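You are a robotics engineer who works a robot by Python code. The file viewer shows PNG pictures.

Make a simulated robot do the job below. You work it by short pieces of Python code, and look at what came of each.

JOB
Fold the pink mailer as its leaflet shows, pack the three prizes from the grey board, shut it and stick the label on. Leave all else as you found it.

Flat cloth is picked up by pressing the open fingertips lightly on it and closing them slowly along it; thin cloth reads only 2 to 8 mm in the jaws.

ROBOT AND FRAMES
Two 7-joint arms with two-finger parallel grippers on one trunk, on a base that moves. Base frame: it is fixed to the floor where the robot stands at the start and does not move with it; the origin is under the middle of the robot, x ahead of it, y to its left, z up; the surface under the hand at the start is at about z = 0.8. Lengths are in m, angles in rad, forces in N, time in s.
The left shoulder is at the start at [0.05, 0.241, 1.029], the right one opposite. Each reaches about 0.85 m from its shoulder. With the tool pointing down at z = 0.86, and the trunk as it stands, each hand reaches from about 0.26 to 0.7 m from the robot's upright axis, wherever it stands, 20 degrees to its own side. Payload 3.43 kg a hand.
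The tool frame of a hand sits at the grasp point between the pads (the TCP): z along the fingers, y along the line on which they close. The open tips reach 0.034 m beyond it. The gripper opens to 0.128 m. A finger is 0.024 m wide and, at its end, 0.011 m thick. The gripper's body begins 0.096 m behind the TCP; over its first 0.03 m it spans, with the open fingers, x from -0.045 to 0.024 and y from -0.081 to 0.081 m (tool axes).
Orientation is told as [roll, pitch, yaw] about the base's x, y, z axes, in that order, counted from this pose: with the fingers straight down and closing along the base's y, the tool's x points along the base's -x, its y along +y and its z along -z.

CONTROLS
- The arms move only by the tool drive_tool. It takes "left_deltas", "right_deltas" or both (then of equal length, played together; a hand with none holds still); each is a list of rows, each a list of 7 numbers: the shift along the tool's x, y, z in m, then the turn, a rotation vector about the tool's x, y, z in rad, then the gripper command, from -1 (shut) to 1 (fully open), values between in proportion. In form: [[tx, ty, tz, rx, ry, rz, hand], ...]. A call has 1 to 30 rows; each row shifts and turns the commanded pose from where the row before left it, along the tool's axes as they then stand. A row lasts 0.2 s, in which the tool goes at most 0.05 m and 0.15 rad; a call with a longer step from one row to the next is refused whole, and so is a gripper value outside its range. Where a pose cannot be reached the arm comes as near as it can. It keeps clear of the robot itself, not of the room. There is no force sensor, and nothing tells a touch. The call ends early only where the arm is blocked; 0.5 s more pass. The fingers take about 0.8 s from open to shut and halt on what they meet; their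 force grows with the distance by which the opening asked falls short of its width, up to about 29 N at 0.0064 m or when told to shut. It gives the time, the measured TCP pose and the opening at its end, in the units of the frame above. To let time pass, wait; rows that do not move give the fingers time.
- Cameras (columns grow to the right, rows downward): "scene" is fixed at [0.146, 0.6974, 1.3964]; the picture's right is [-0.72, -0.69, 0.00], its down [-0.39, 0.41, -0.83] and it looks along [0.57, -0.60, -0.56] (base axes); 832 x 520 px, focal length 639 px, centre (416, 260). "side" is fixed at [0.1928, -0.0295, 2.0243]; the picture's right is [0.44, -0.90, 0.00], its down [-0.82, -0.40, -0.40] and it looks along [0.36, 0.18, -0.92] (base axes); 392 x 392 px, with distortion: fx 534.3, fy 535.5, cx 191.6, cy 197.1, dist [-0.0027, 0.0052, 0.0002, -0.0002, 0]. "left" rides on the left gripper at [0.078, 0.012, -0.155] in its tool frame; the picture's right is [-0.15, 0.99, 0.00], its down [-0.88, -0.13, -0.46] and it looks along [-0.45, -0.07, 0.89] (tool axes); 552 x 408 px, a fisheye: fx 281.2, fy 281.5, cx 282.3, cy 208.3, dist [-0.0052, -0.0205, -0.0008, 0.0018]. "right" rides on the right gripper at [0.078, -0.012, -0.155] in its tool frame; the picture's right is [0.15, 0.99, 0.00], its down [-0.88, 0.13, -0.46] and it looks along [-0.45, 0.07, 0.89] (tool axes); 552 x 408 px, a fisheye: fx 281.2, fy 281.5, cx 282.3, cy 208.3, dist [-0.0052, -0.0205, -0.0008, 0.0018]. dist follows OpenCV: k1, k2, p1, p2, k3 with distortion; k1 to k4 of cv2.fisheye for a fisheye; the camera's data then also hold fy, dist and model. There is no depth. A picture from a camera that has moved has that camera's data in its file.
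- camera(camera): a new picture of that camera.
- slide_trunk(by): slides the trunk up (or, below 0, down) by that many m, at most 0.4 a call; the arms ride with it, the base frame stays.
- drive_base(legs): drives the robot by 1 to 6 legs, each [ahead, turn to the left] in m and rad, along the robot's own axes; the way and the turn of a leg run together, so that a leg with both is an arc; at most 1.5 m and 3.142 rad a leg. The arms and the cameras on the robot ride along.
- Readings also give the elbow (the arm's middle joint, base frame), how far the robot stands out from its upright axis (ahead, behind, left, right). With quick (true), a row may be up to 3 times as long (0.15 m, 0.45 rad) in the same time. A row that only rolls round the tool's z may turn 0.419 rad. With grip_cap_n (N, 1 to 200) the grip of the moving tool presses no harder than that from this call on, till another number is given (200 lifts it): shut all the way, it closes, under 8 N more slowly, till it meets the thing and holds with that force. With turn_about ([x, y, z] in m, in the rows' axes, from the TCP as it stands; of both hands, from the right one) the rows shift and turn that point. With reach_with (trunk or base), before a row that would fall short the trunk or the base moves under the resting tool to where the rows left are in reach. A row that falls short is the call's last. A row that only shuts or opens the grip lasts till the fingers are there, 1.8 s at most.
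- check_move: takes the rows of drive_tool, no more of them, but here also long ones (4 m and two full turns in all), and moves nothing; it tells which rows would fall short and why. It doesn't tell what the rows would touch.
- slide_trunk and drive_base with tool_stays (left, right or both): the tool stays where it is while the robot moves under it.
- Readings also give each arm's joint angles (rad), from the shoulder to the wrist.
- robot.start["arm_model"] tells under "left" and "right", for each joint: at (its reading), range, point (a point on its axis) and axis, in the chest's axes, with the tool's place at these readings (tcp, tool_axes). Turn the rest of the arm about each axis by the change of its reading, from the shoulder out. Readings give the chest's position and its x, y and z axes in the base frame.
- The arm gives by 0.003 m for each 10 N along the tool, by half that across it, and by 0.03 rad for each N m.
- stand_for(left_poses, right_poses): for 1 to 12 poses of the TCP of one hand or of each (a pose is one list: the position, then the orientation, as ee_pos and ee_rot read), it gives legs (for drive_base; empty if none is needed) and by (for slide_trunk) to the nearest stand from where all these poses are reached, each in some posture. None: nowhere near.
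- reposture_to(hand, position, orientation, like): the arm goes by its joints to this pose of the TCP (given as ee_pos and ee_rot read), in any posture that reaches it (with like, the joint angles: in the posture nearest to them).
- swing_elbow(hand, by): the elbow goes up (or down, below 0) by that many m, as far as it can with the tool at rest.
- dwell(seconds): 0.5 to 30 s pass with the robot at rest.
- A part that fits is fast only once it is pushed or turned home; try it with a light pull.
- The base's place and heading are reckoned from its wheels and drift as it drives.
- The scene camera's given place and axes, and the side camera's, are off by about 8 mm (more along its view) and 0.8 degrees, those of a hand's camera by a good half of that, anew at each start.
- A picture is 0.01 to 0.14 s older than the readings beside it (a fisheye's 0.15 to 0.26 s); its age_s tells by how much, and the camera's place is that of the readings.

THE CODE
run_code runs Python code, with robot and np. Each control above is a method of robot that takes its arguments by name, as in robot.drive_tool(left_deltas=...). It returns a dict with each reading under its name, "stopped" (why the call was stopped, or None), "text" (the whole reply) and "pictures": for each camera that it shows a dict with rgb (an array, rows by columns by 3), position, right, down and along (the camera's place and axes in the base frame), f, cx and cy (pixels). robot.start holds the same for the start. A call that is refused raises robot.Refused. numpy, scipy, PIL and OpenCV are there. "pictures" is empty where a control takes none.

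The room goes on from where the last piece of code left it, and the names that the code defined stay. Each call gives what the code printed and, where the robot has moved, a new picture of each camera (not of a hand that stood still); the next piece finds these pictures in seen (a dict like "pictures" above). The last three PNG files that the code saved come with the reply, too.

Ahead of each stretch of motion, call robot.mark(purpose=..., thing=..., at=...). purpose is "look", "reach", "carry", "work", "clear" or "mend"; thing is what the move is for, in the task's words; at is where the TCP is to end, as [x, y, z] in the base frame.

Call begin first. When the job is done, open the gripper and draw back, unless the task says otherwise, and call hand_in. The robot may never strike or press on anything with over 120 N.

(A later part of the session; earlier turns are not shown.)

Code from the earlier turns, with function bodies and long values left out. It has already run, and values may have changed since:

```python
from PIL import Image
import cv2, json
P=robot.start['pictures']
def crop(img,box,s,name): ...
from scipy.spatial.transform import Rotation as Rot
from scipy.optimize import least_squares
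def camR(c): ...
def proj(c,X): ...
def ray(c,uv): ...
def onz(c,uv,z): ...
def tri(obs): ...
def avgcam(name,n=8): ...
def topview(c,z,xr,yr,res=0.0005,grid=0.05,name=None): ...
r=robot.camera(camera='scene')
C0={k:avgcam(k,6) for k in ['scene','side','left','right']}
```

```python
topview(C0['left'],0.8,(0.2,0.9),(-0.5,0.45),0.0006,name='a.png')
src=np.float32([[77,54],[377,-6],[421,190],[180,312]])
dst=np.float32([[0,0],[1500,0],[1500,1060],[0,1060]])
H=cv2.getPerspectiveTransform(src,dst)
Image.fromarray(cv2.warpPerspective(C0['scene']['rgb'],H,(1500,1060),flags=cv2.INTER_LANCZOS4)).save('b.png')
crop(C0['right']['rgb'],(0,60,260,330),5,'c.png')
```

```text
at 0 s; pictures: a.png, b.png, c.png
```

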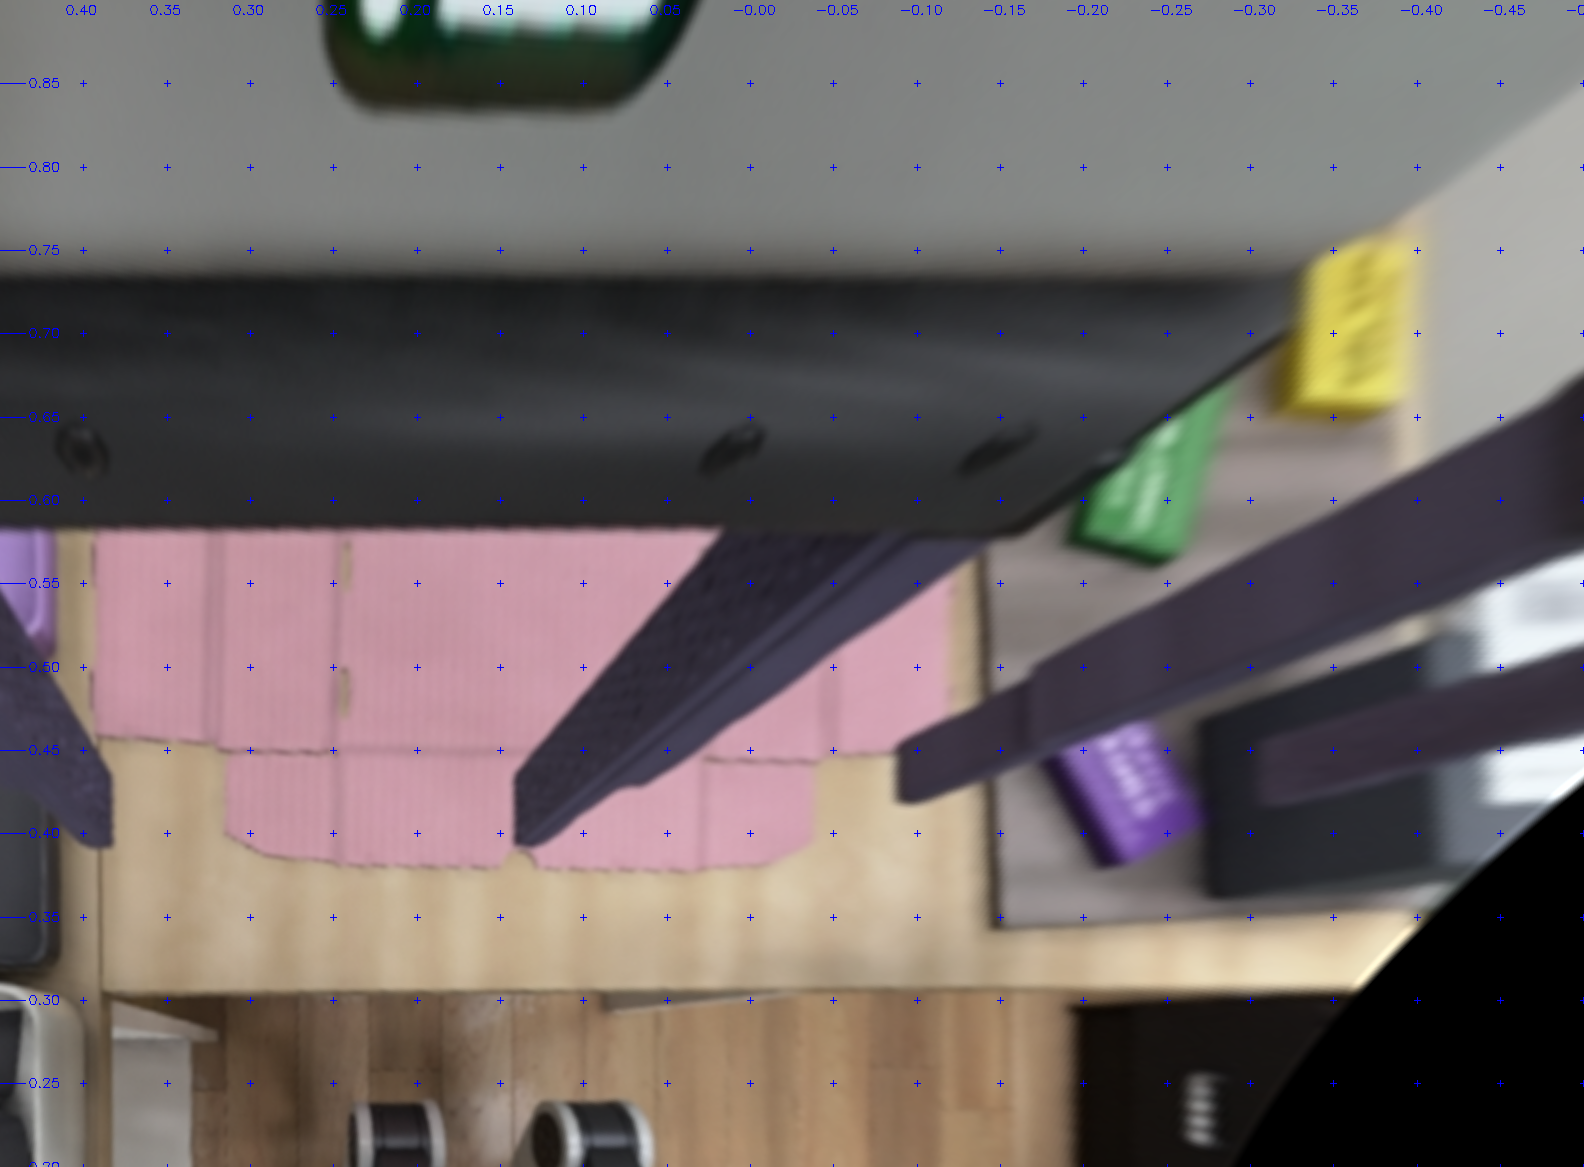

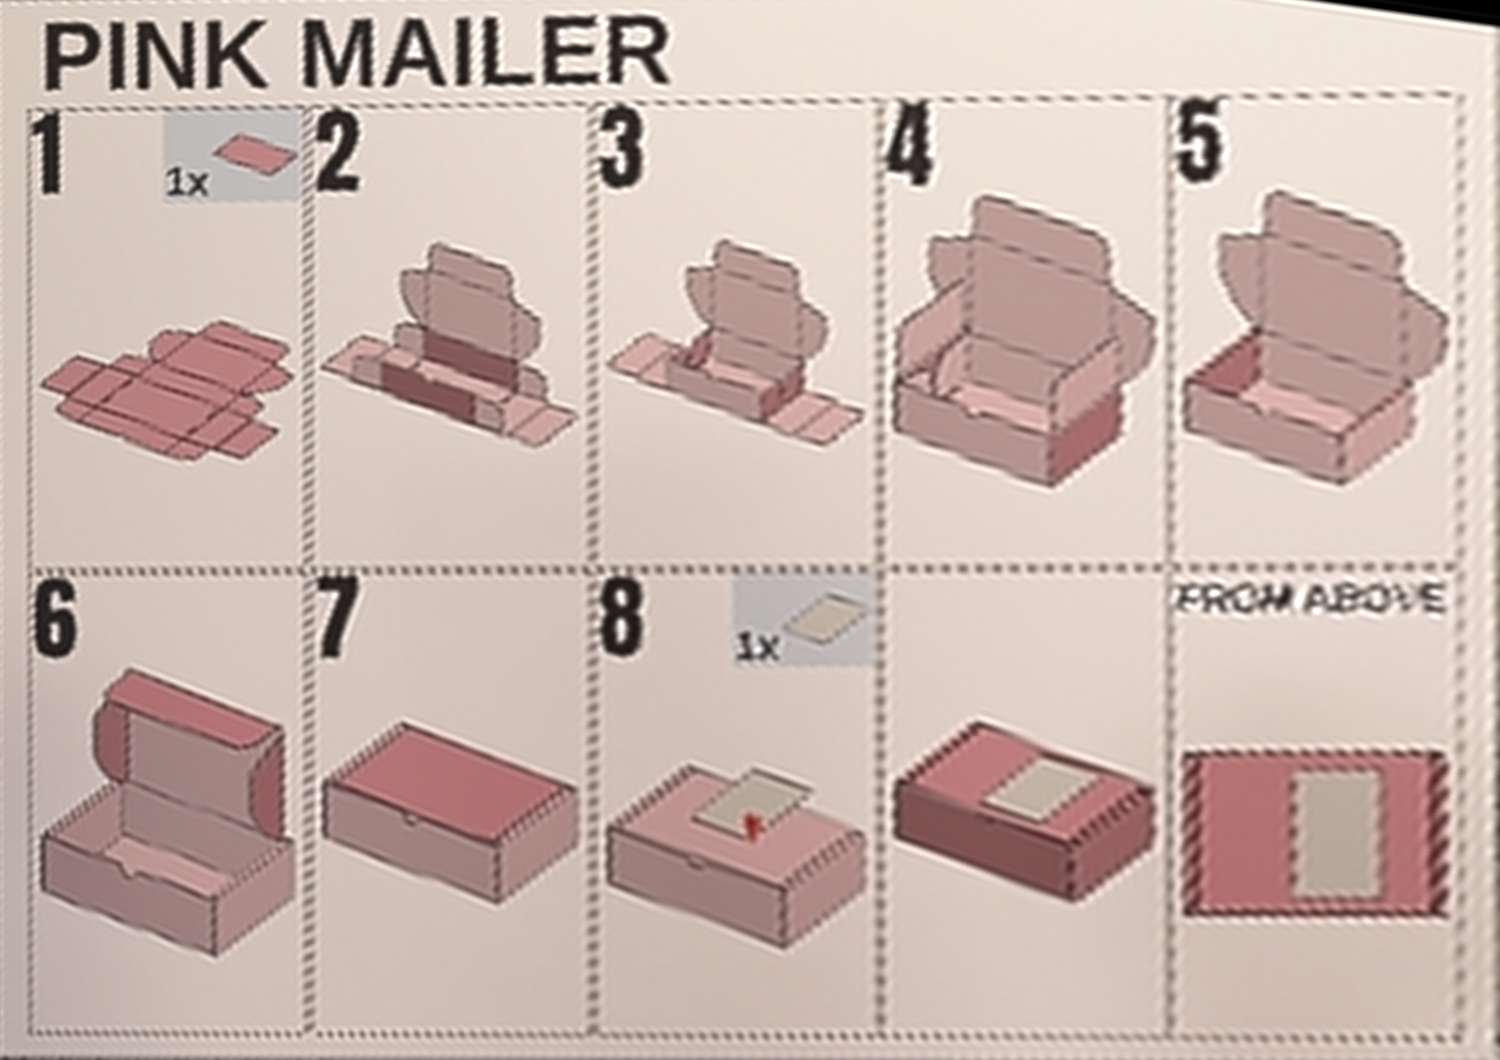

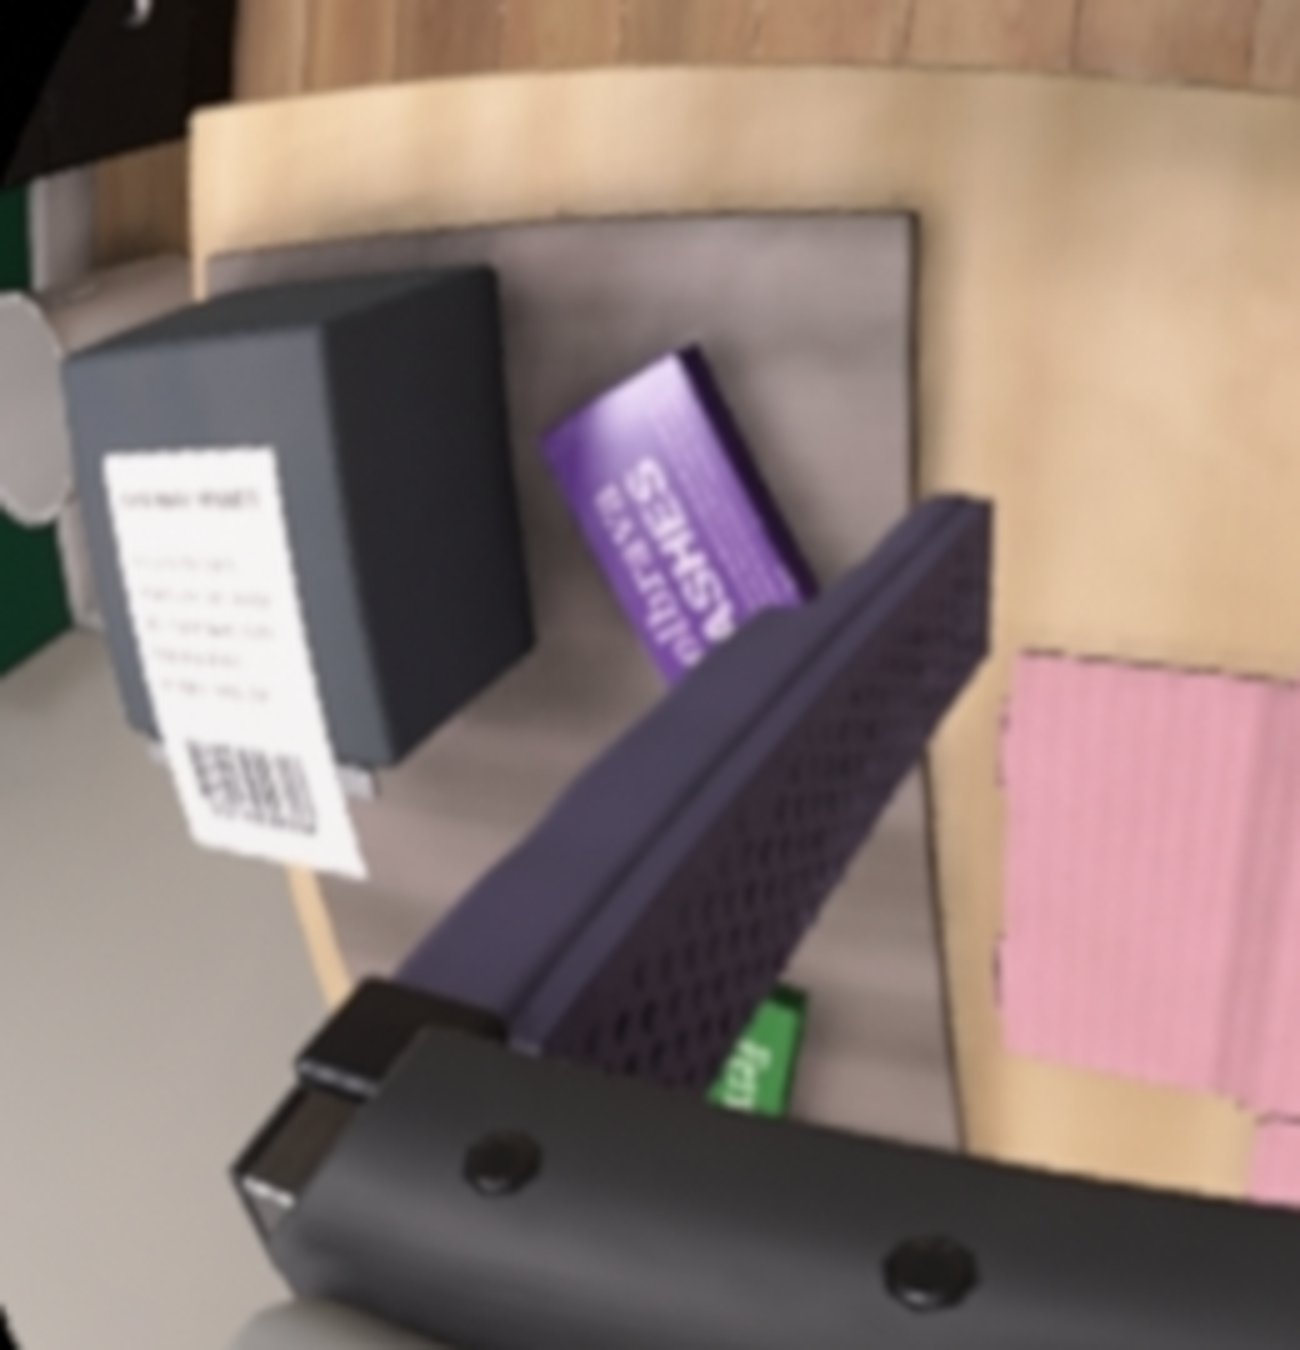

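```python
R0=np.diag([-1.,1,-1])
def toolR(rpy): return Rot.from_euler('xyz',rpy).as_matrix()@R0
def rpy_of(R): return Rot.from_matrix(R@R0.T).as_euler('xyz')
S=robot.start
def zoom(c,box,s,pts=None,name=None,step=10,lines=None,gain=1.0):
    x0,y0,x1,y1=box
    M=np.float32([[s,0,-x0*s],[0,s,-y0*s]])
    im=cv2.warpAffine(c['rgb'],M,(int((x1-x0)*s),int((y1-y0)*s)),flags=cv2.INTER_CUBIC)
    if gain!=1.0: im=np.clip(255*(im/255.)**(1/gain),0,255).astype(np.uint8)
    if step:
        for u in range(int(np.ceil(x0/step)*step),int(x1),step):
            cv2.line(im,(int((u-x0)*s),0),(int((u-x0)*s),6),(0,255,255),1); cv2.putText(im,str(u),(int((u-x0)*s)-12,18),0,0.38,(0,255,255),1)
        for v in range(int(np.ceil(y0/step)*step),int(y1),step):
            cv2.line(im,(0,int((v-y0)*s)),(6,int((v-y0)*s)),(0,255,255),1); cv2.putText(im,str(v),(8,int((v-y0)*s)+4),0,0.38,(0,255,255),1)
    if pts is not None:
        for p in proj(c,pts): cv2.circle(im,(int(round((p[0]-x0)*s)),int(round((p[1]-y0)*s))),2,(0,255,0),-1)
    if lines is not None:
        for L in lines:
            L=np.array(L); LL=np.concatenate([np.linspace(L[i],L[i+1],8) for i in range(len(L)-1)])
            q=(proj(c,LL)-[x0,y0])*s
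            cv2.polylines(im,[np.round(q*8).astype(np.int32)],False,(0,255,0),1,cv2.LINE_AA,3)
    if name: Image.fromarray(im).save(name)
    return im
def tips(S,h):
    p=np.array(S[h+'_ee_pos']); R=toolR(S[h+'_ee_rot']); o=S[h+'_opening']/2
    return np.array([p+R@np.array([sx*0.012,sy*(o+t),0.034]) for sy in(1,-1) for t in (0,0.011) for sx in (1,-1)])
T=np.vstack([tips(S,'left'),tips(S,'right')])
zoom(C0['scene'],(500,250,690,435),8,T,'a.png',gain=1.6)
a=zoom(C0['right'],(160,140,230,210),10,T,gain=1.6); b=zoom(C0['right'],(355,170,425,240),10,T,gain=1.6)
c=zoom(C0['left'],(160,165,230,235),10,T,gain=1.6); d=zoom(C0['left'],(350,140,420,210),10,T,gain=1.6)
Image.fromarray(np.vstack([np.hstack([a,b]),np.hstack([c,d])])).save('b.png')
zoom(C0['side'],(90,250,300,385),7,T,'c.png',gain=1.4)
```

```text
at 0 s; pictures: a.png, b.png, c.png
```

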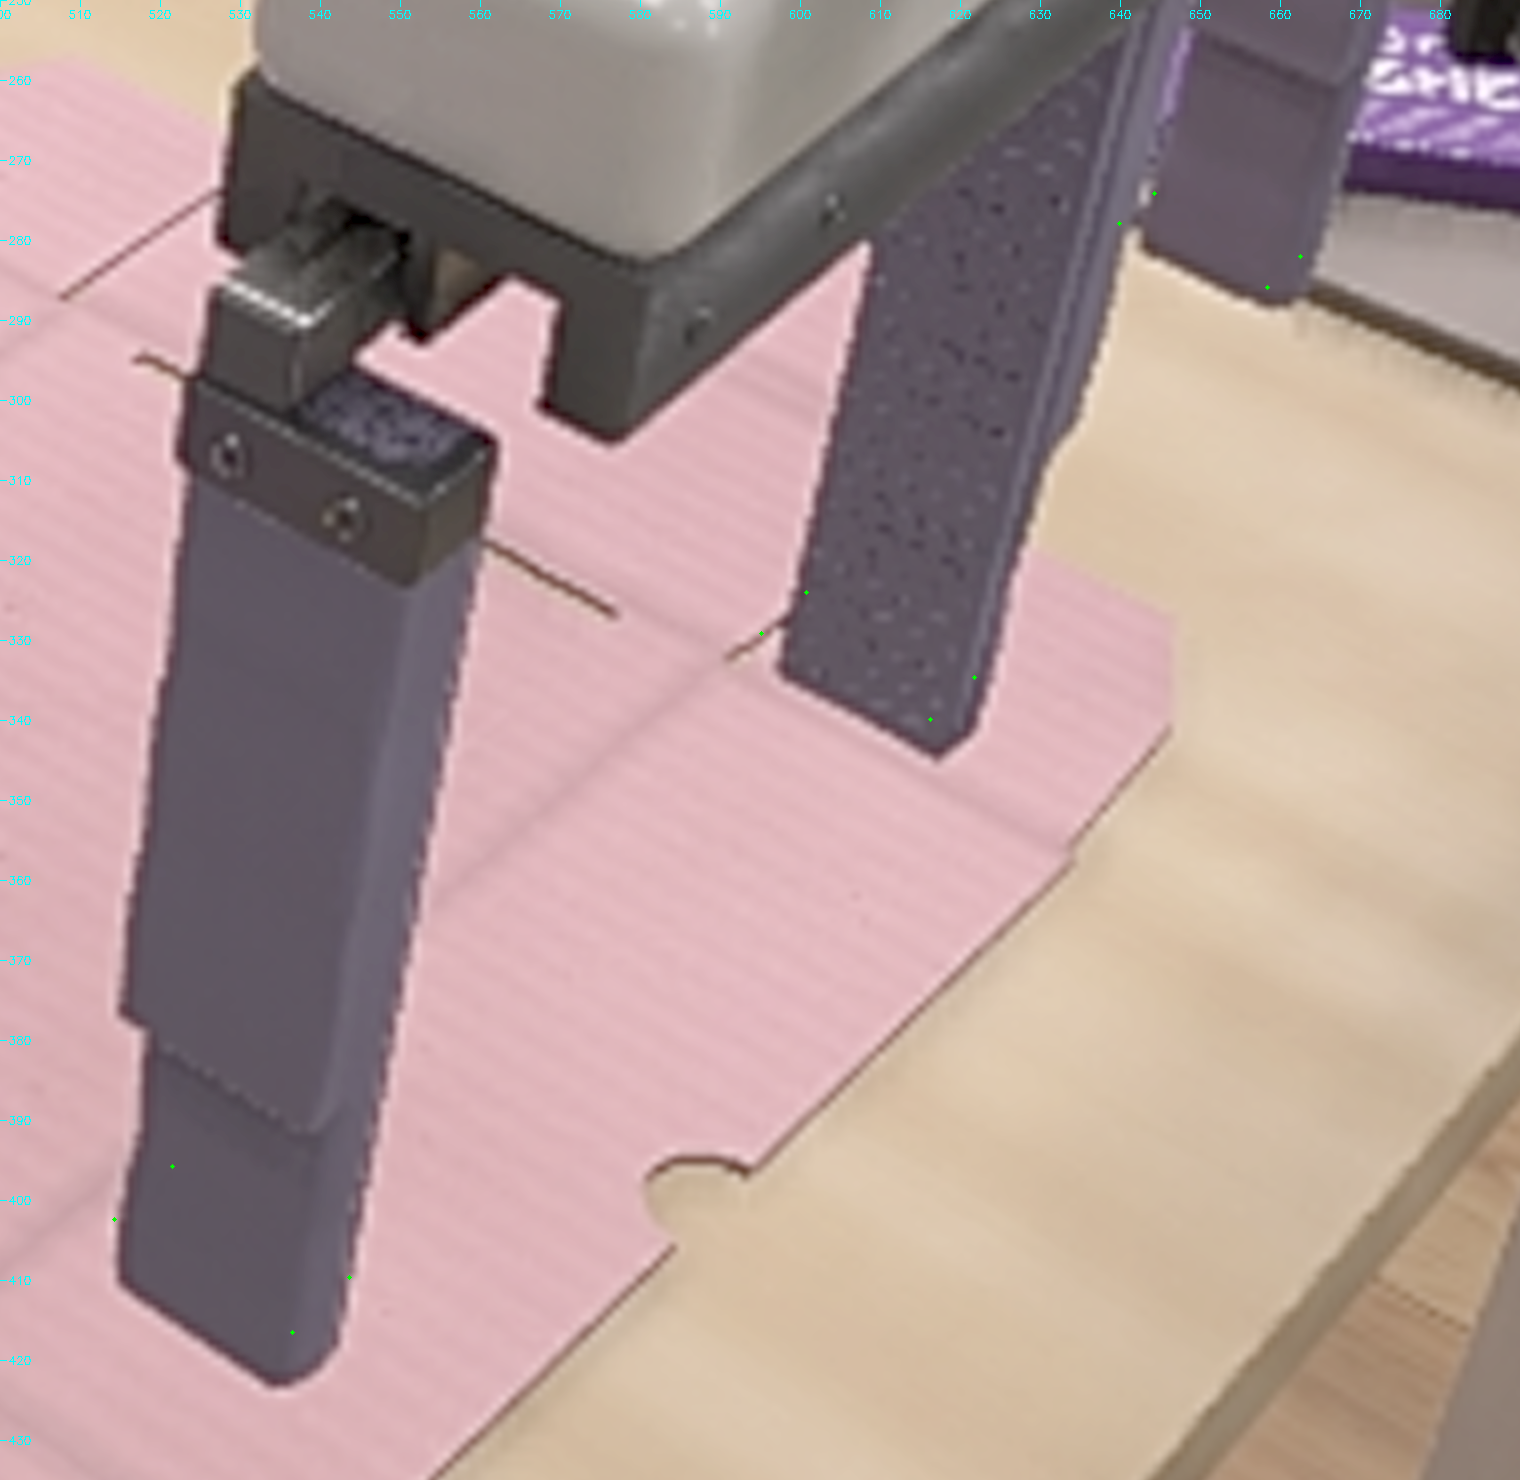

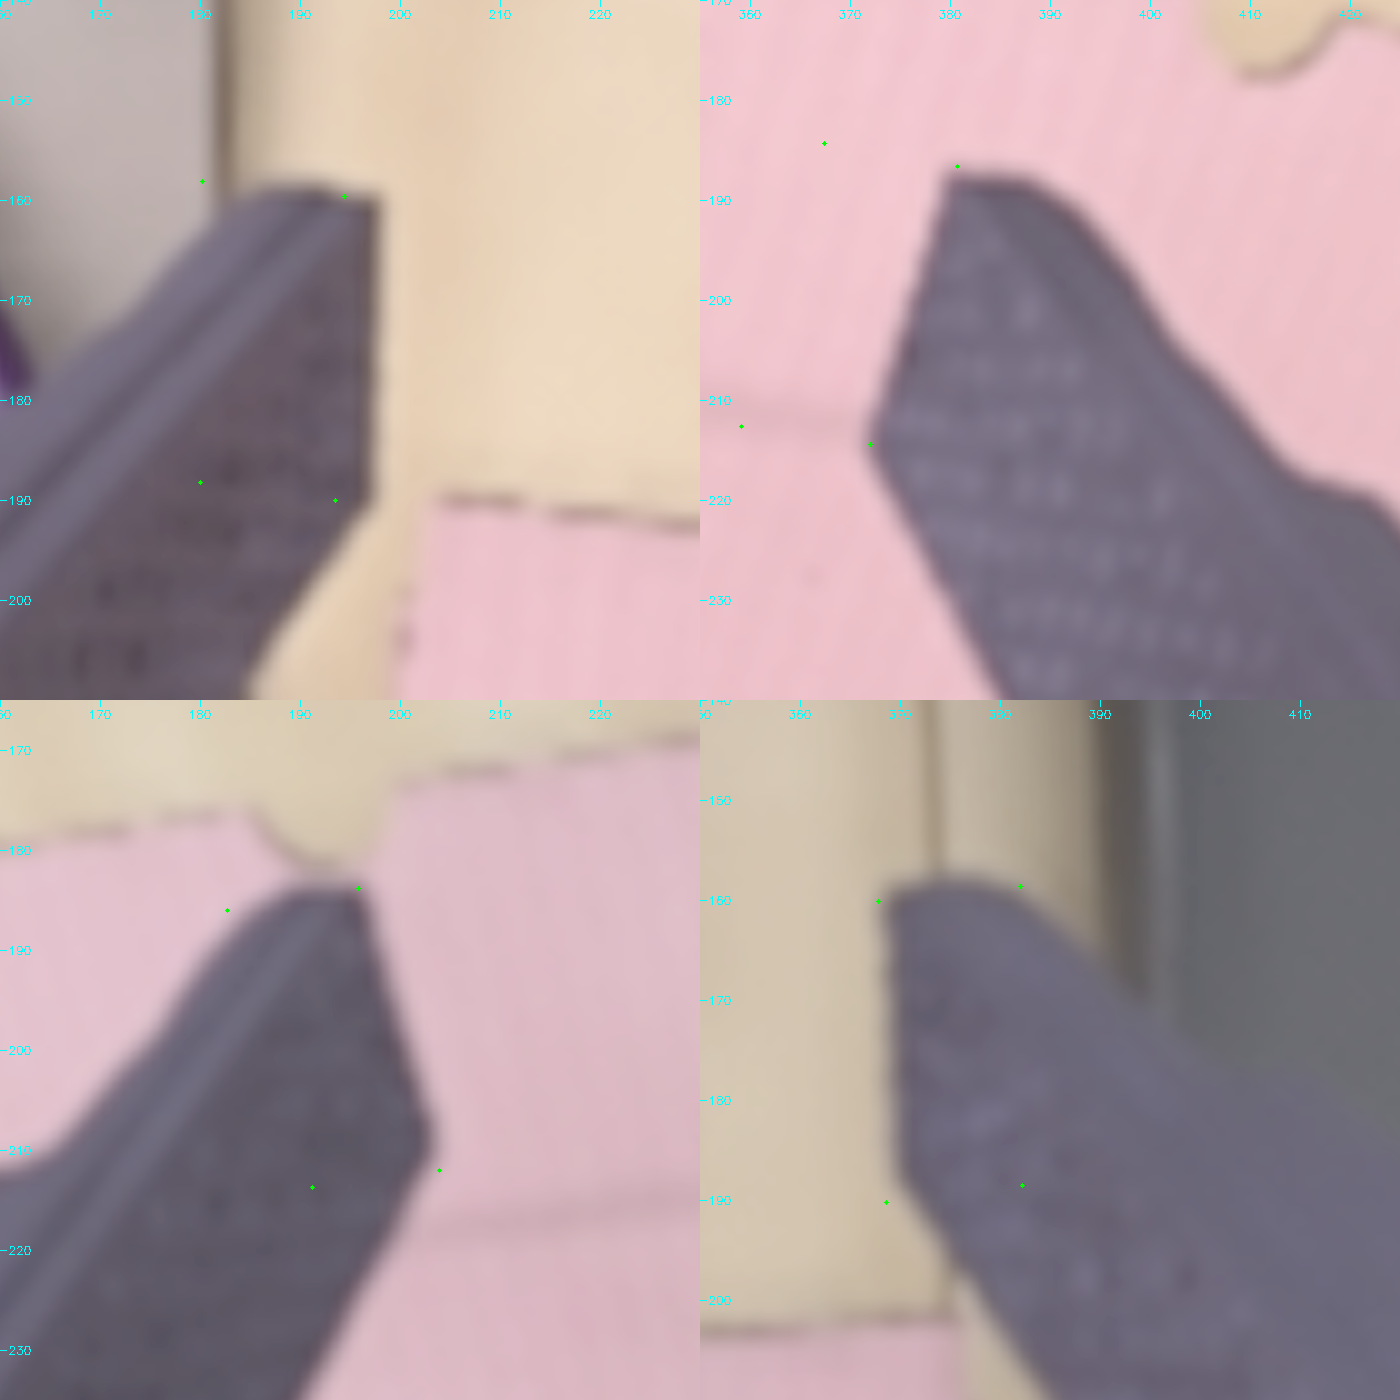

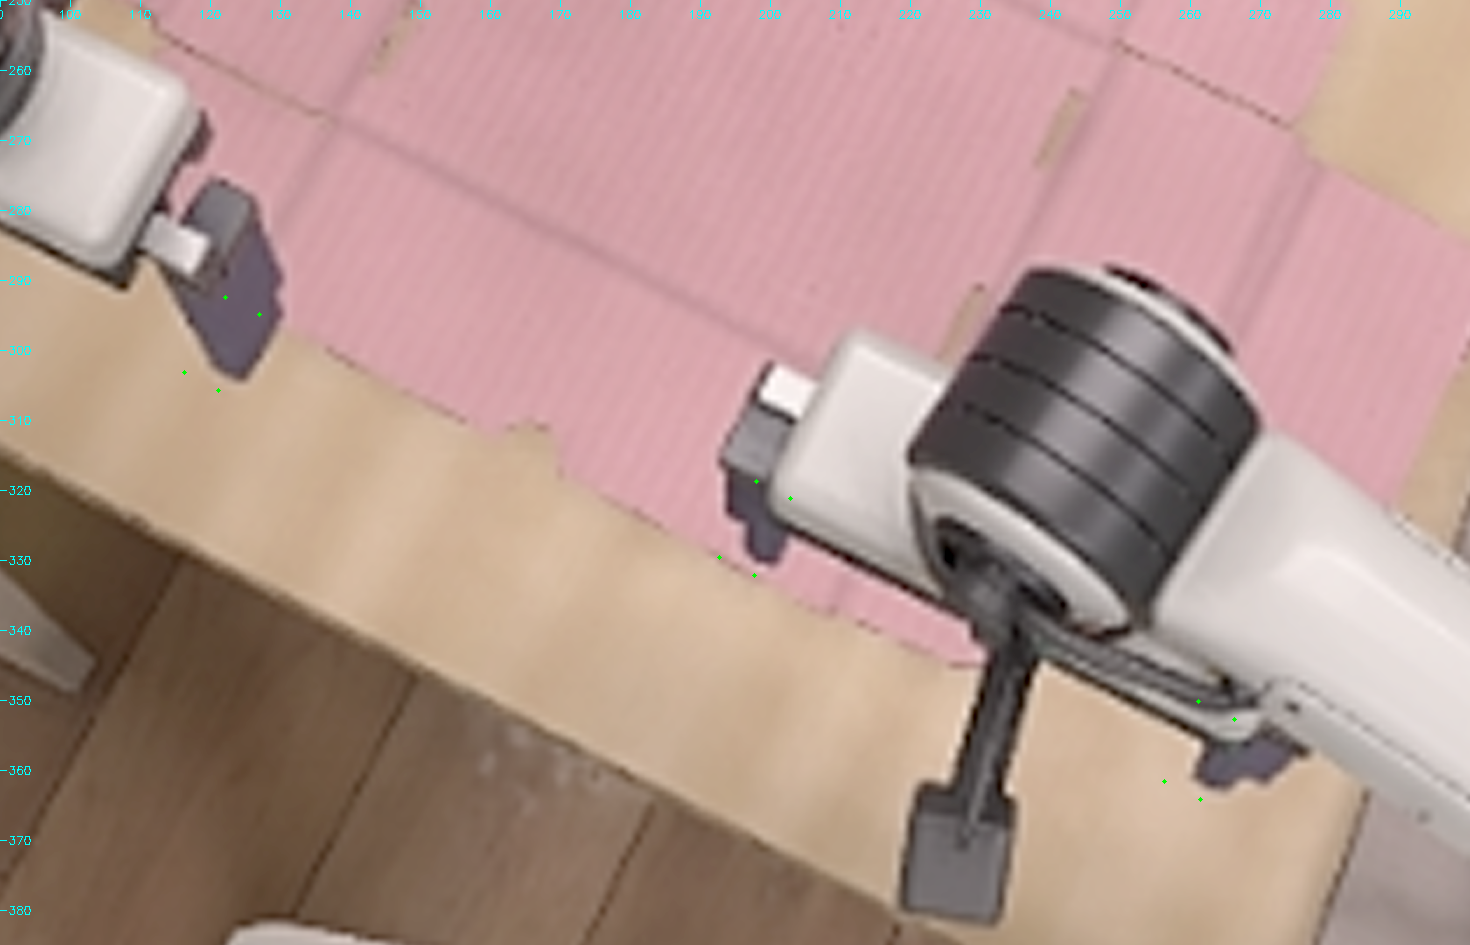

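```python
def tv2px(c,col,row): return proj(c,[0.9-row*0.0006,0.45-col*0.0006,0.8])[0]
picks={'scene':dict(FL=(328,753),BL=(338,508),BR=(712,515),FR=(706,761),sLB=(343,565),sLF=(338,694),wFL=(326,868),wFR=(700,876),iLF=(86,738),iLB=(91,514),eFL=(215,837),eFR=(815,852),hL=(357,388),hR=(704,396),eBR=(829,430)),
'side':dict(FL=(349,742),BL=(353,504),BR=(727,511),sLB=(359,556),sLF=(355,684),sRB=(717,567),wFR=(716,865),iRB=(968,527),iLB=(110,508),hL=(374,387),hR=(718,394),eBR=(838,429)),
'right':dict(FL=(308,746),FR=(694,758),BR=(702,511),sRB=(690,569),sRF=(687,698),wFL=(306,865),wFR=(690,875),iLF=(54,729),iRF=(942,754),iRB=(947,534),eFL=(190,835),eFR=(807,850)),
'left':dict(FL=(338,750),FR=(704,759),sLB=(346,566),sLF=(345,692),wFL=(339,865),wFR=(701,871),iLF=(98,736),eFL=(226,832),eFR=(814,848))}
OBS=[(k,n,tv2px(C0[k],*v)) for k in picks for n,v in picks[k].items()]
names=sorted({o[1] for o in OBS})
# finger corner obs: cam, hand, sx, sy, t, uv
FO=[('scene','left',-1,-1,0,(597,333.7)),('scene','left',1,-1,0,(617.3,344.8)),
('scene','left',-1,1,0.009,(514.8,410.5)),('scene','left',1,1,0.009,(535,423.3)),
('scene','right',-1,1,0.009,(642.3,280.5)),('scene','right',1,1,0.009,(660.5,288.8)),
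('right','right',1,-1,0,(198.3,159.7)),('right','right',-1,-1,0,(197.6,190)),('right','right',1,1,0,(379.7,187.2)),('right','right',-1,1,0,(371.5,214.5)),
('left','left',1,-1,0,(196.6,183.5)),('left','left',-1,-1,0,(203.8,210.3)),('left','left',1,1,0,(368.3,159.2)),('left','left',-1,1,0,(369.8,188.3)),
('side','left',1,-1,0.008,(124.5,304.3)),('side','left',-1,-1,0.008,(130.3,294.5)),('side','right',1,1,0.005,(199,330.5)),('side','right',1,-1,0.005,(263,362.5))]
cams=['scene','side','left','right']
def corr(c,d):
    c=dict(c); R=camR(c); c['position']=np.array(c['position'])+R@d[:3]; R2=R@Rot.from_rotvec(d[3:]).as_matrix()
    c['right'],c['down'],c['along']=R2.T; return c
x0=np.concatenate([np.zeros(24),[0.802,0.0115]]+[onz(C0[[o for o in OBS if o[1]==n][0][0]],[o for o in OBS if o[1]==n][0][2],0.8)[0,:2] for n in names])
def res(x,verbose=False):
    cc={k:corr(C0[k],x[6*i:6*i+6]) for i,k in enumerate(cams)}; r=[]
    for k,n,uv in OBS:
        j=26+2*names.index(n); e=proj(cc[k],[x[j],x[j+1],x[24]])[0]-uv; r+=list(e/0.5)
        if verbose: print(k,n,e.round(1),end='; ')
    for k,h,sx,sy,t,uv in FO:
        p=np.array(S[h+'_ee_pos'])+toolR(S[h+'_ee_rot'])@np.array([sx*x[25],sy*(0.0639+t),0.034]); e=proj(cc[k],p)[0]-uv; r+=list(e/0.8)
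        if verbose: print('F',k,h,e.round(1),end='; ')
    for i,k in enumerate(cams):
        s=1 if i<2 else .6
        r+=list(x[6*i:6*i+6]/(s*np.array([.006,.006,.012,.01,.01,.01])))
    return np.array(r)
sol=least_squares(res,x0,x_scale=0.01); res(sol.x,True); print()
cov=np.linalg.inv(sol.jac.T@sol.jac); sd=np.sqrt(np.diag(cov))
CORR={k:sol.x[6*i:6*i+6] for i,k in enumerate(cams)}
for k in cams: print(k,CORR[k].round(4))
print('z',sol.x[24],sd[24],'w',sol.x[25])
PT={n:sol.x[26+2*i:28+2*i] for i,n in enumerate(names)}
for i,n in enumerate(names): print(n,PT[n].round(4),sd[26+2*i:28+2*i].round(4))
def cal(c,k): return corr(c,CORR[k])
K0={k:cal(C0[k],k) for k in cams}
```

```text
scene FL [ 0.  -0.5]; scene BL [-0.1  0.4]; scene BR [ 0.5 -0.4]; scene FR [-0.3  0.3]; scene sLB [-0.6  0.3]; scene sLF [-0.3  0.1]; scene wFL [ 0.6 -0.3]; scene wFR [-0.1  0.3]; scene iLF [-0.  -0.2]; scene iLB [-0.1  0.1]; scene eFL [0. 0.]; scene eFR [-0.1  0.1]; scene hL [0.2 0.1]; scene hR [ 0.2 -0.2]; scene eBR [0.1 0.2]; side FL [-0.   0.1]; side BL [0.5 0. ]; side BR [ 0.1 -0.3]; side sLB [-0.   0.5]; side sLF [0.3 0.3]; side sRB [-0.1 -0.1]; side wFR [0.2 0. ]; side iRB [-0.3  0.4]; side iLB [0.3 0.2]; side hL [ 0.  -0.3]; side hR [-0.3 -0.3]; side eBR [ 0.1 -0.3]; right FL [ 0.1 -0.3]; right FR [ 0.  -0.1]; right BR [0.4 0.1]; right sRB [-0.1 -0. ]; right sRF [-0. -0.]; right wFL [-0.2 -0.1]; right wFR [0.1 0.1]; right iLF [-0.1 -0.4]; right iRF [ 0. -0.]; right iRB [-0.2  0.4]; right eFL [-0.2  0.7]; right eFR [-0.  -0.2]; left FL [ 0.2 -0. ]; left FR [-0.4  0.2]; left sLB [-0.5  0. ]; left sLF [-0.  -0.2]; left wFL [0.8 0.3]; left wFR [-0.4 -0. ]; left iLF [0.2 0.1]; left eFL [-0.1 -0.6]; left eFR [0.  0.3]; F scene left [-0.5  0.7]; F scene left [-0.5  0.3]; F scene left [-0.3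 -0.9]; F scene left [0.9 0.4]; F scene right [ 0.5 -0.5]; F scene right [-0.  -0.8]; F right right [0.2 0.1]; F right right [-0.1 -0.3]; F right right [ 0.1 -0.2]; F right right [-0.4  0.1]; F left left [0.1 0.1]; F left left [ 0.5 -0.3]; F left left [-0.1  0.6]; F left left [-0.7 -0.2]; F side left [-1.  0.]; F side left [-1.3 -0.3]; F side right [ 0.4 -0. ]; F side right [ 0.  -0.1]; 
scene [ 0.0014 -0.0075  0.0187 -0.0087  0.0036 -0.0066]
side [-0.0088 -0.001   0.0062 -0.0025  0.0009 -0.0011]
left [ 0.0014  0.001  -0.0001  0.0005 -0.0082 -0.0002]
right [-0.0043 -0.0024  0.0101 -0.0043 -0.0093 -0.0062]
z 0.8015916524860325 0.0010594097103052936 w 0.011266287069300811
BL [0.5923 0.2423] [0.0015 0.001 ]
BR [0.5887 0.0206] [0.0013 0.0008]
FL [0.4498 0.2457] [0.0008 0.0007]
FR [0.4446 0.0243] [0.0008 0.0006]
eBR [ 0.6376 -0.0457] [0.0016 0.0012]
eFL [0.4    0.3125] [0.0007 0.0007]
eFR [ 0.3914 -0.0413] [0.0007 0.0007]
hL [0.6623 0.2312] [0.0018 0.0011]
hR [0.658  0.0268] [0.0017 0.0012]
iLB [0.5892 0.3872] [0.0016 0.0012]
iLF [0.4583 0.3889] [0.001 0.001]
iRB [ 0.5774 -0.1229] [0.0015 0.0011]
iRF [ 0.4479 -0.1196] [0.0011 0.001 ]
sLB [0.5597 0.2393] [0.0013 0.0008]
sLF [0.4842 0.241 ] [0.001  0.0007]
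sRB [0.5546 0.0268] [0.0013 0.0008]
sRF [0.4795 0.0284] [0.0011 0.0008]
wFL [0.3816 0.246 ] [0.0007 0.0006]
wFR [0.377  0.0266] [0.0006 0.0006]
at 0 s; pictures: none, as the robot has not moved
```

```python
def frame(cx,cy,yaw,z=0.8016):
    T=np.eye(4); T[:3,:3]=Rot.from_euler('z',yaw).as_matrix(); T[:3,3]=[cx,cy,z]; return T
def ap(T,P): 
    P=np.array(P,float); return P@T[:3,:3].T+T[:3,3]
def planeview(c,T,ur,vr,res=0.0004,grid=0.02,name=None,gain=None):
    xs=np.arange(ur[1],ur[0],-res); ys=np.arange(vr[1],vr[0],-res)
    X,Y=np.meshgrid(xs,ys,indexing='ij'); uv=proj(c,ap(T,np.stack([X.ravel(),Y.ravel(),np.zeros(X.size)],1))).astype(np.float32)
    im=cv2.remap(c['rgb'],uv[:,0].reshape(X.shape),uv[:,1].reshape(X.shape),cv2.INTER_CUBIC)
    if gain: im=np.clip((im.astype(float)-gain[0])*gain[1]+128,0,255).astype(np.uint8)
    for gx in np.arange(np.ceil(ur[0]/grid)*grid,ur[1],grid):
        r=int(round((ur[1]-gx)/res)); cv2.putText(im,f'{gx*1000:.0f}',(2,r+4),0,0.4,(0,0,255),1)
        for gy in np.arange(np.ceil(vr[0]/grid)*grid,vr[1],grid):
            cc=int(round((vr[1]-gy)/res)); cv2.drawMarker(im,(cc,r),(0,0,255),cv2.MARKER_CROSS,5,1)
    for gy in np.arange(np.ceil(vr[0]/grid)*grid,vr[1],grid):
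        cc=int(round((vr[1]-gy)/res)); cv2.putText(im,f'{gy*1000:.0f}',(cc-12,14),0,0.4,(0,0,255),1)
    if name: Image.fromarray(im).save(name)
    return im
B0=frame(0.5189,0.1332,-0.0215)
planeview(K0['scene'],B0,(-0.16,0.36),(-0.18,0.28),0.0003333,name='a.png',gain=(160,1.8))
planeview(K0['right'],B0,(-0.16,0.12),(-0.28,0.0),0.00025,name='b.png',gain=(170,2))
zoom(K0['scene'],(100,200,440,340),4.5,None,'c.png')
```

```text
at 0 s; pictures: a.png, b.png, c.png
```

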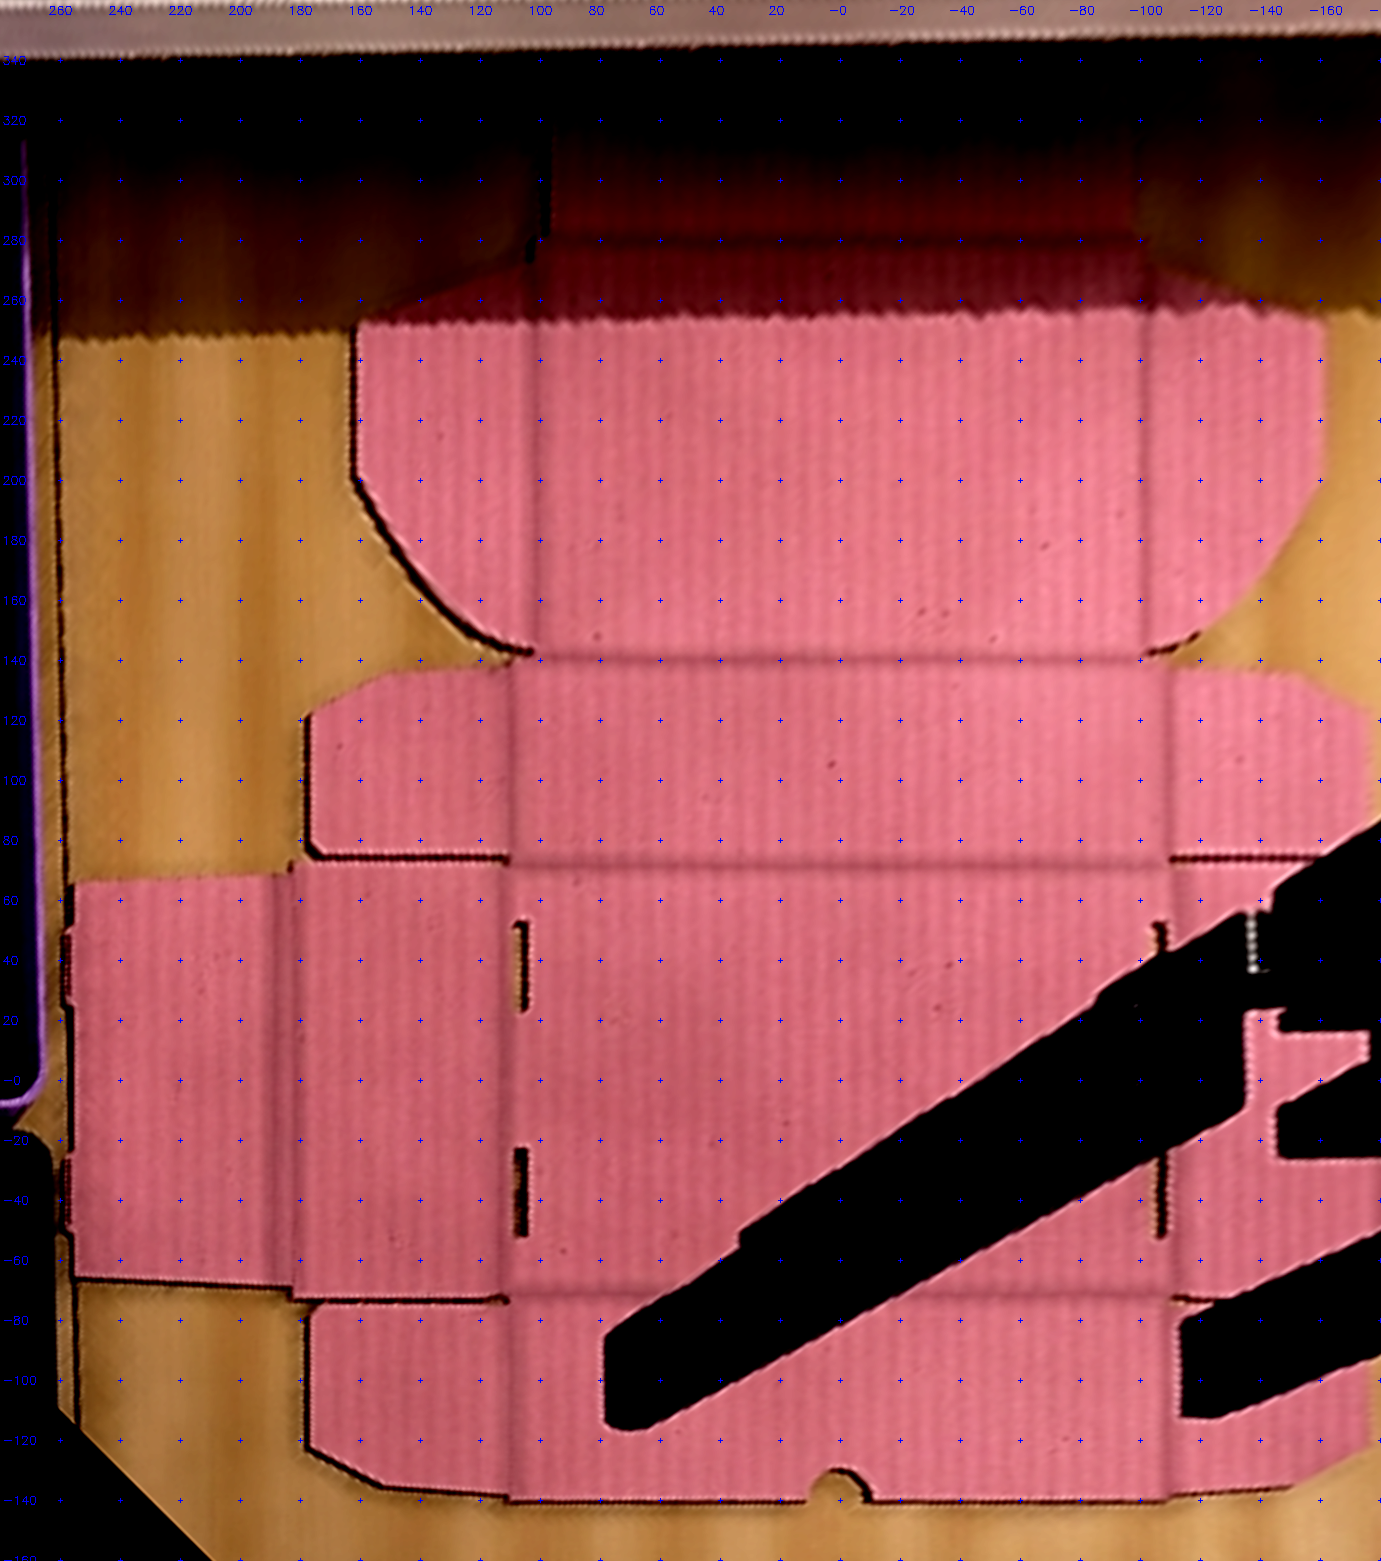

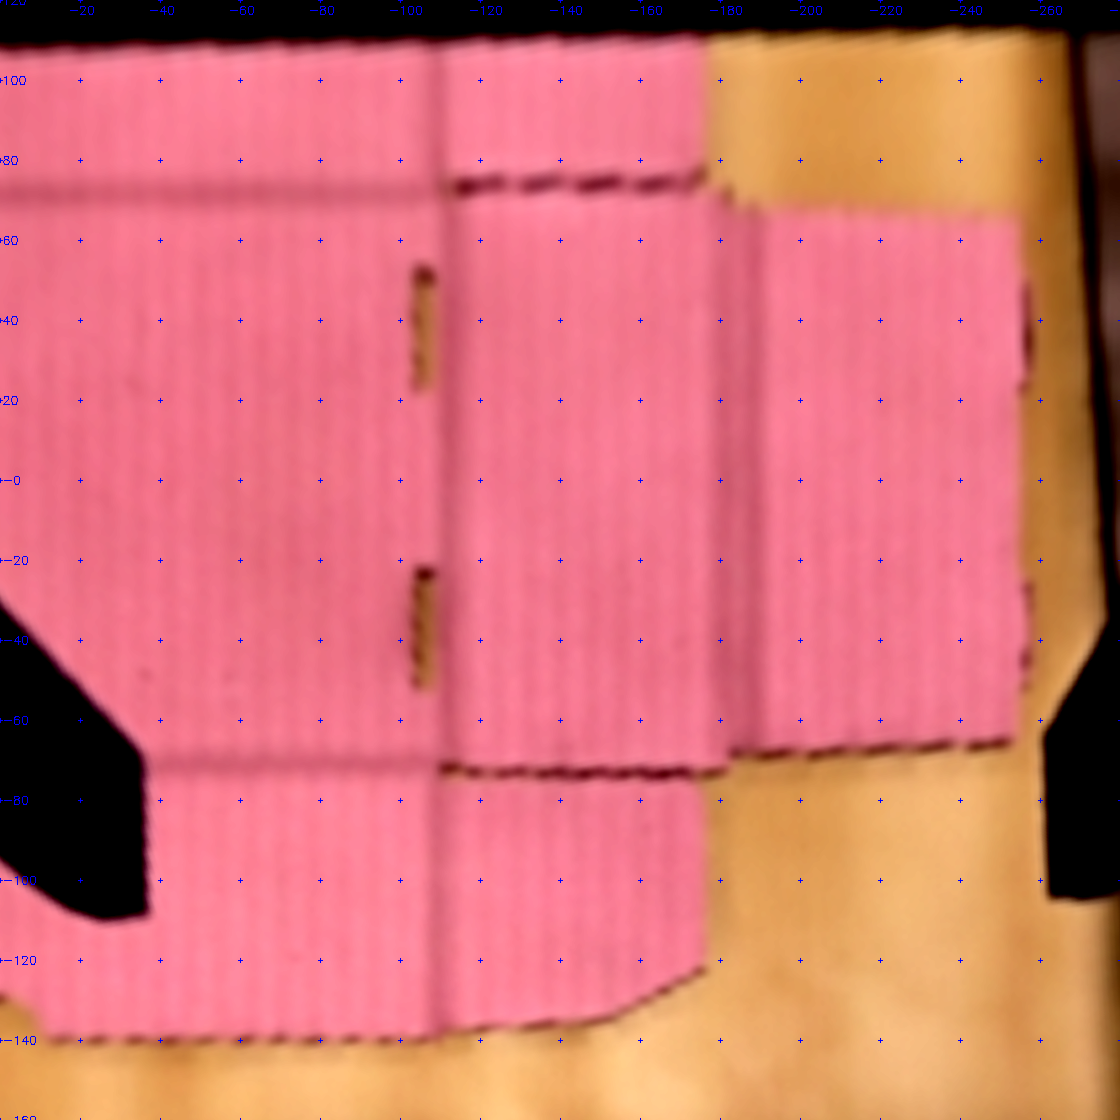

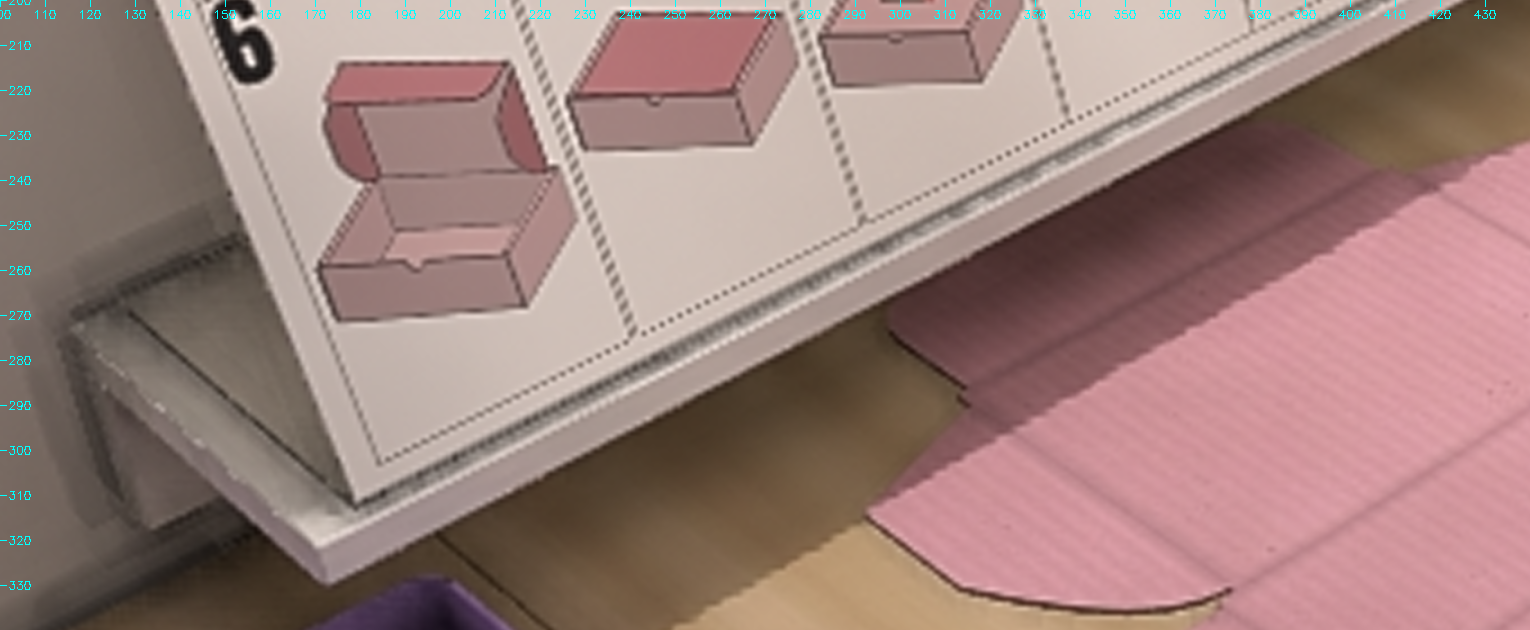

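```python
def retv(k,col,row,z): return onz(K0[k],tv2px(C0[k],col,row),z)[0].round(4)
print('table edge',retv('scene',400,998,0.8),retv('scene',900,998,0.8),retv('right',300,997,0.8),retv('right',1200,996,0.8),retv('left',300,991,0.8),retv('side',400,985,0.8))
print('board',retv('right',995,938,0.806),retv('right',975,500,0.806),retv('left',995,927,0.806),retv('side',985,208,0.806),retv('scene',990,202,0.806))
print('shelf corner top',tri([(K0['scene'],(172.5,321.5)),(K0['side'],(119,107.5))]))
for z in (0.87,0.88,0.89,0.9): print(z,onz(K0['scene'],[(173,330),(300,266.5),(420,206)],z).round(3)[:,0],onz(K0['side'],[(150,126.5),(250,169.5)],z).round(3)[:,0])
print('leaflet top',tri([(K0['scene'],(377,-4)),(K0['side'],(323.5,69))]), tri([(K0['scene'],(421,190)),(K0['side'],(282.5,175))]))
AM=S['arm_model']
def fk(h,q,full=False):
    m=AM[h]; R=np.eye(3); t=np.zeros(3); pts=[]; axs=[]
    for i in range(7):
        a=np.array(m['axis'][i]); a=a/np.linalg.norm(a); p=np.array(m['point'][i])
        pts.append(R@p+t); axs.append(R@a)
        Ri=Rot.from_rotvec(a*(q[i]-m['at'][i])).as_matrix()
        t=t+R@(p-Ri@p); R=R@Ri
    P_=R@np.array(m['tcp'])+t; Rt=R@np.array(m['tool_axes']).T
    return (P_,Rt,np.array(pts),np.array(axs)) if full else (P_,Rt)
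def ik(h,p,R,q0,chest=(0.0006,0.0004,1.0286),w=0.003):
    rg=np.array(AM[h]['range']); p=np.array(p)-np.array(chest); q0=np.clip(q0,rg[:,0]+.02,rg[:,1]-.02)
    def f(q):
        a,b=fk(h,q); return np.concatenate([a-p,0.2*Rot.from_matrix(b@R.T).as_rotvec(),w*(q-q0)])
    s=least_squares(f,q0,bounds=(rg[:,0]+.01,rg[:,1]-.01),xtol=1e-5,ftol=1e-6); return s.x,np.linalg.norm(s.fun[:6])
for h in('left','right'):
    p,R,pts,axs=fk(h,AM[h]['at'],True); print(h,np.linalg.norm(pts[3]-pts[1]),np.linalg.norm(pts[5]-pts[3]))
    q=np.array(AM[h]['at'])
    for e in (0.035,0.3,2.5):
        q[3]=e; pts=fk(h,q,True)[2]; print(e,np.linalg.norm(pts[5]-pts[1]))
topview(K0['left'],0.8,(0.15,0.6),(0.25,0.65),0.0005,name='a.png')
topview(K0['side'],0.8,(0.15,0.6),(0.25,0.65),0.0005,name='b.png')
crop(C0['left']['rgb'],(290,0,552,300),4,'c.png')
```

```text
table edge [0.3057 0.201  0.8   ] [ 0.3058 -0.0952  0.8   ] [0.306  0.2507 0.8   ] [ 0.3074 -0.2716  0.8   ] [0.3059 0.2685 0.8   ] [0.3053 0.2156 0.8   ]
board [ 0.3403 -0.1489  0.806 ] [ 0.5925 -0.1376  0.806 ] [ 0.3423 -0.1456  0.806 ] [ 0.7666 -0.1328  0.806 ] [ 0.7659 -0.1322  0.806 ]
shelf corner top (array([0.76474442, 0.46040939, 0.89778761]), [array([-0.4, -0.2]), array([0. , 0.2])])
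0.87 [0.783 0.779 0.775] [0.765 0.766]
0.88 [0.771 0.767 0.763] [0.76  0.761]
0.89 [0.759 0.755 0.751] [0.755 0.756]
0.9 [0.747 0.743 0.739] [0.75  0.751]
leaflet top (array([0.86210382, 0.02912028, 1.18304158]), [array([-2.7, -1.9]), array([0.3, 2.4])]) (array([0.76860894, 0.02809976, 0.90449222]), [array([-0.5, -0.3]), array([0. , 0.4])])
left 0.3106153408960994 0.30068711312592034
0.035 0.610596079044784
0.3 0.6091262427374909
2.5 0.23054566221000536
right 0.31066229253000754 0.3006474846061413
0.035 0.6106063110496749
0.3 0.609128437579003
2.5 0.23049551681295496
at 0 s; pictures: a.png, b.png, c.png
```

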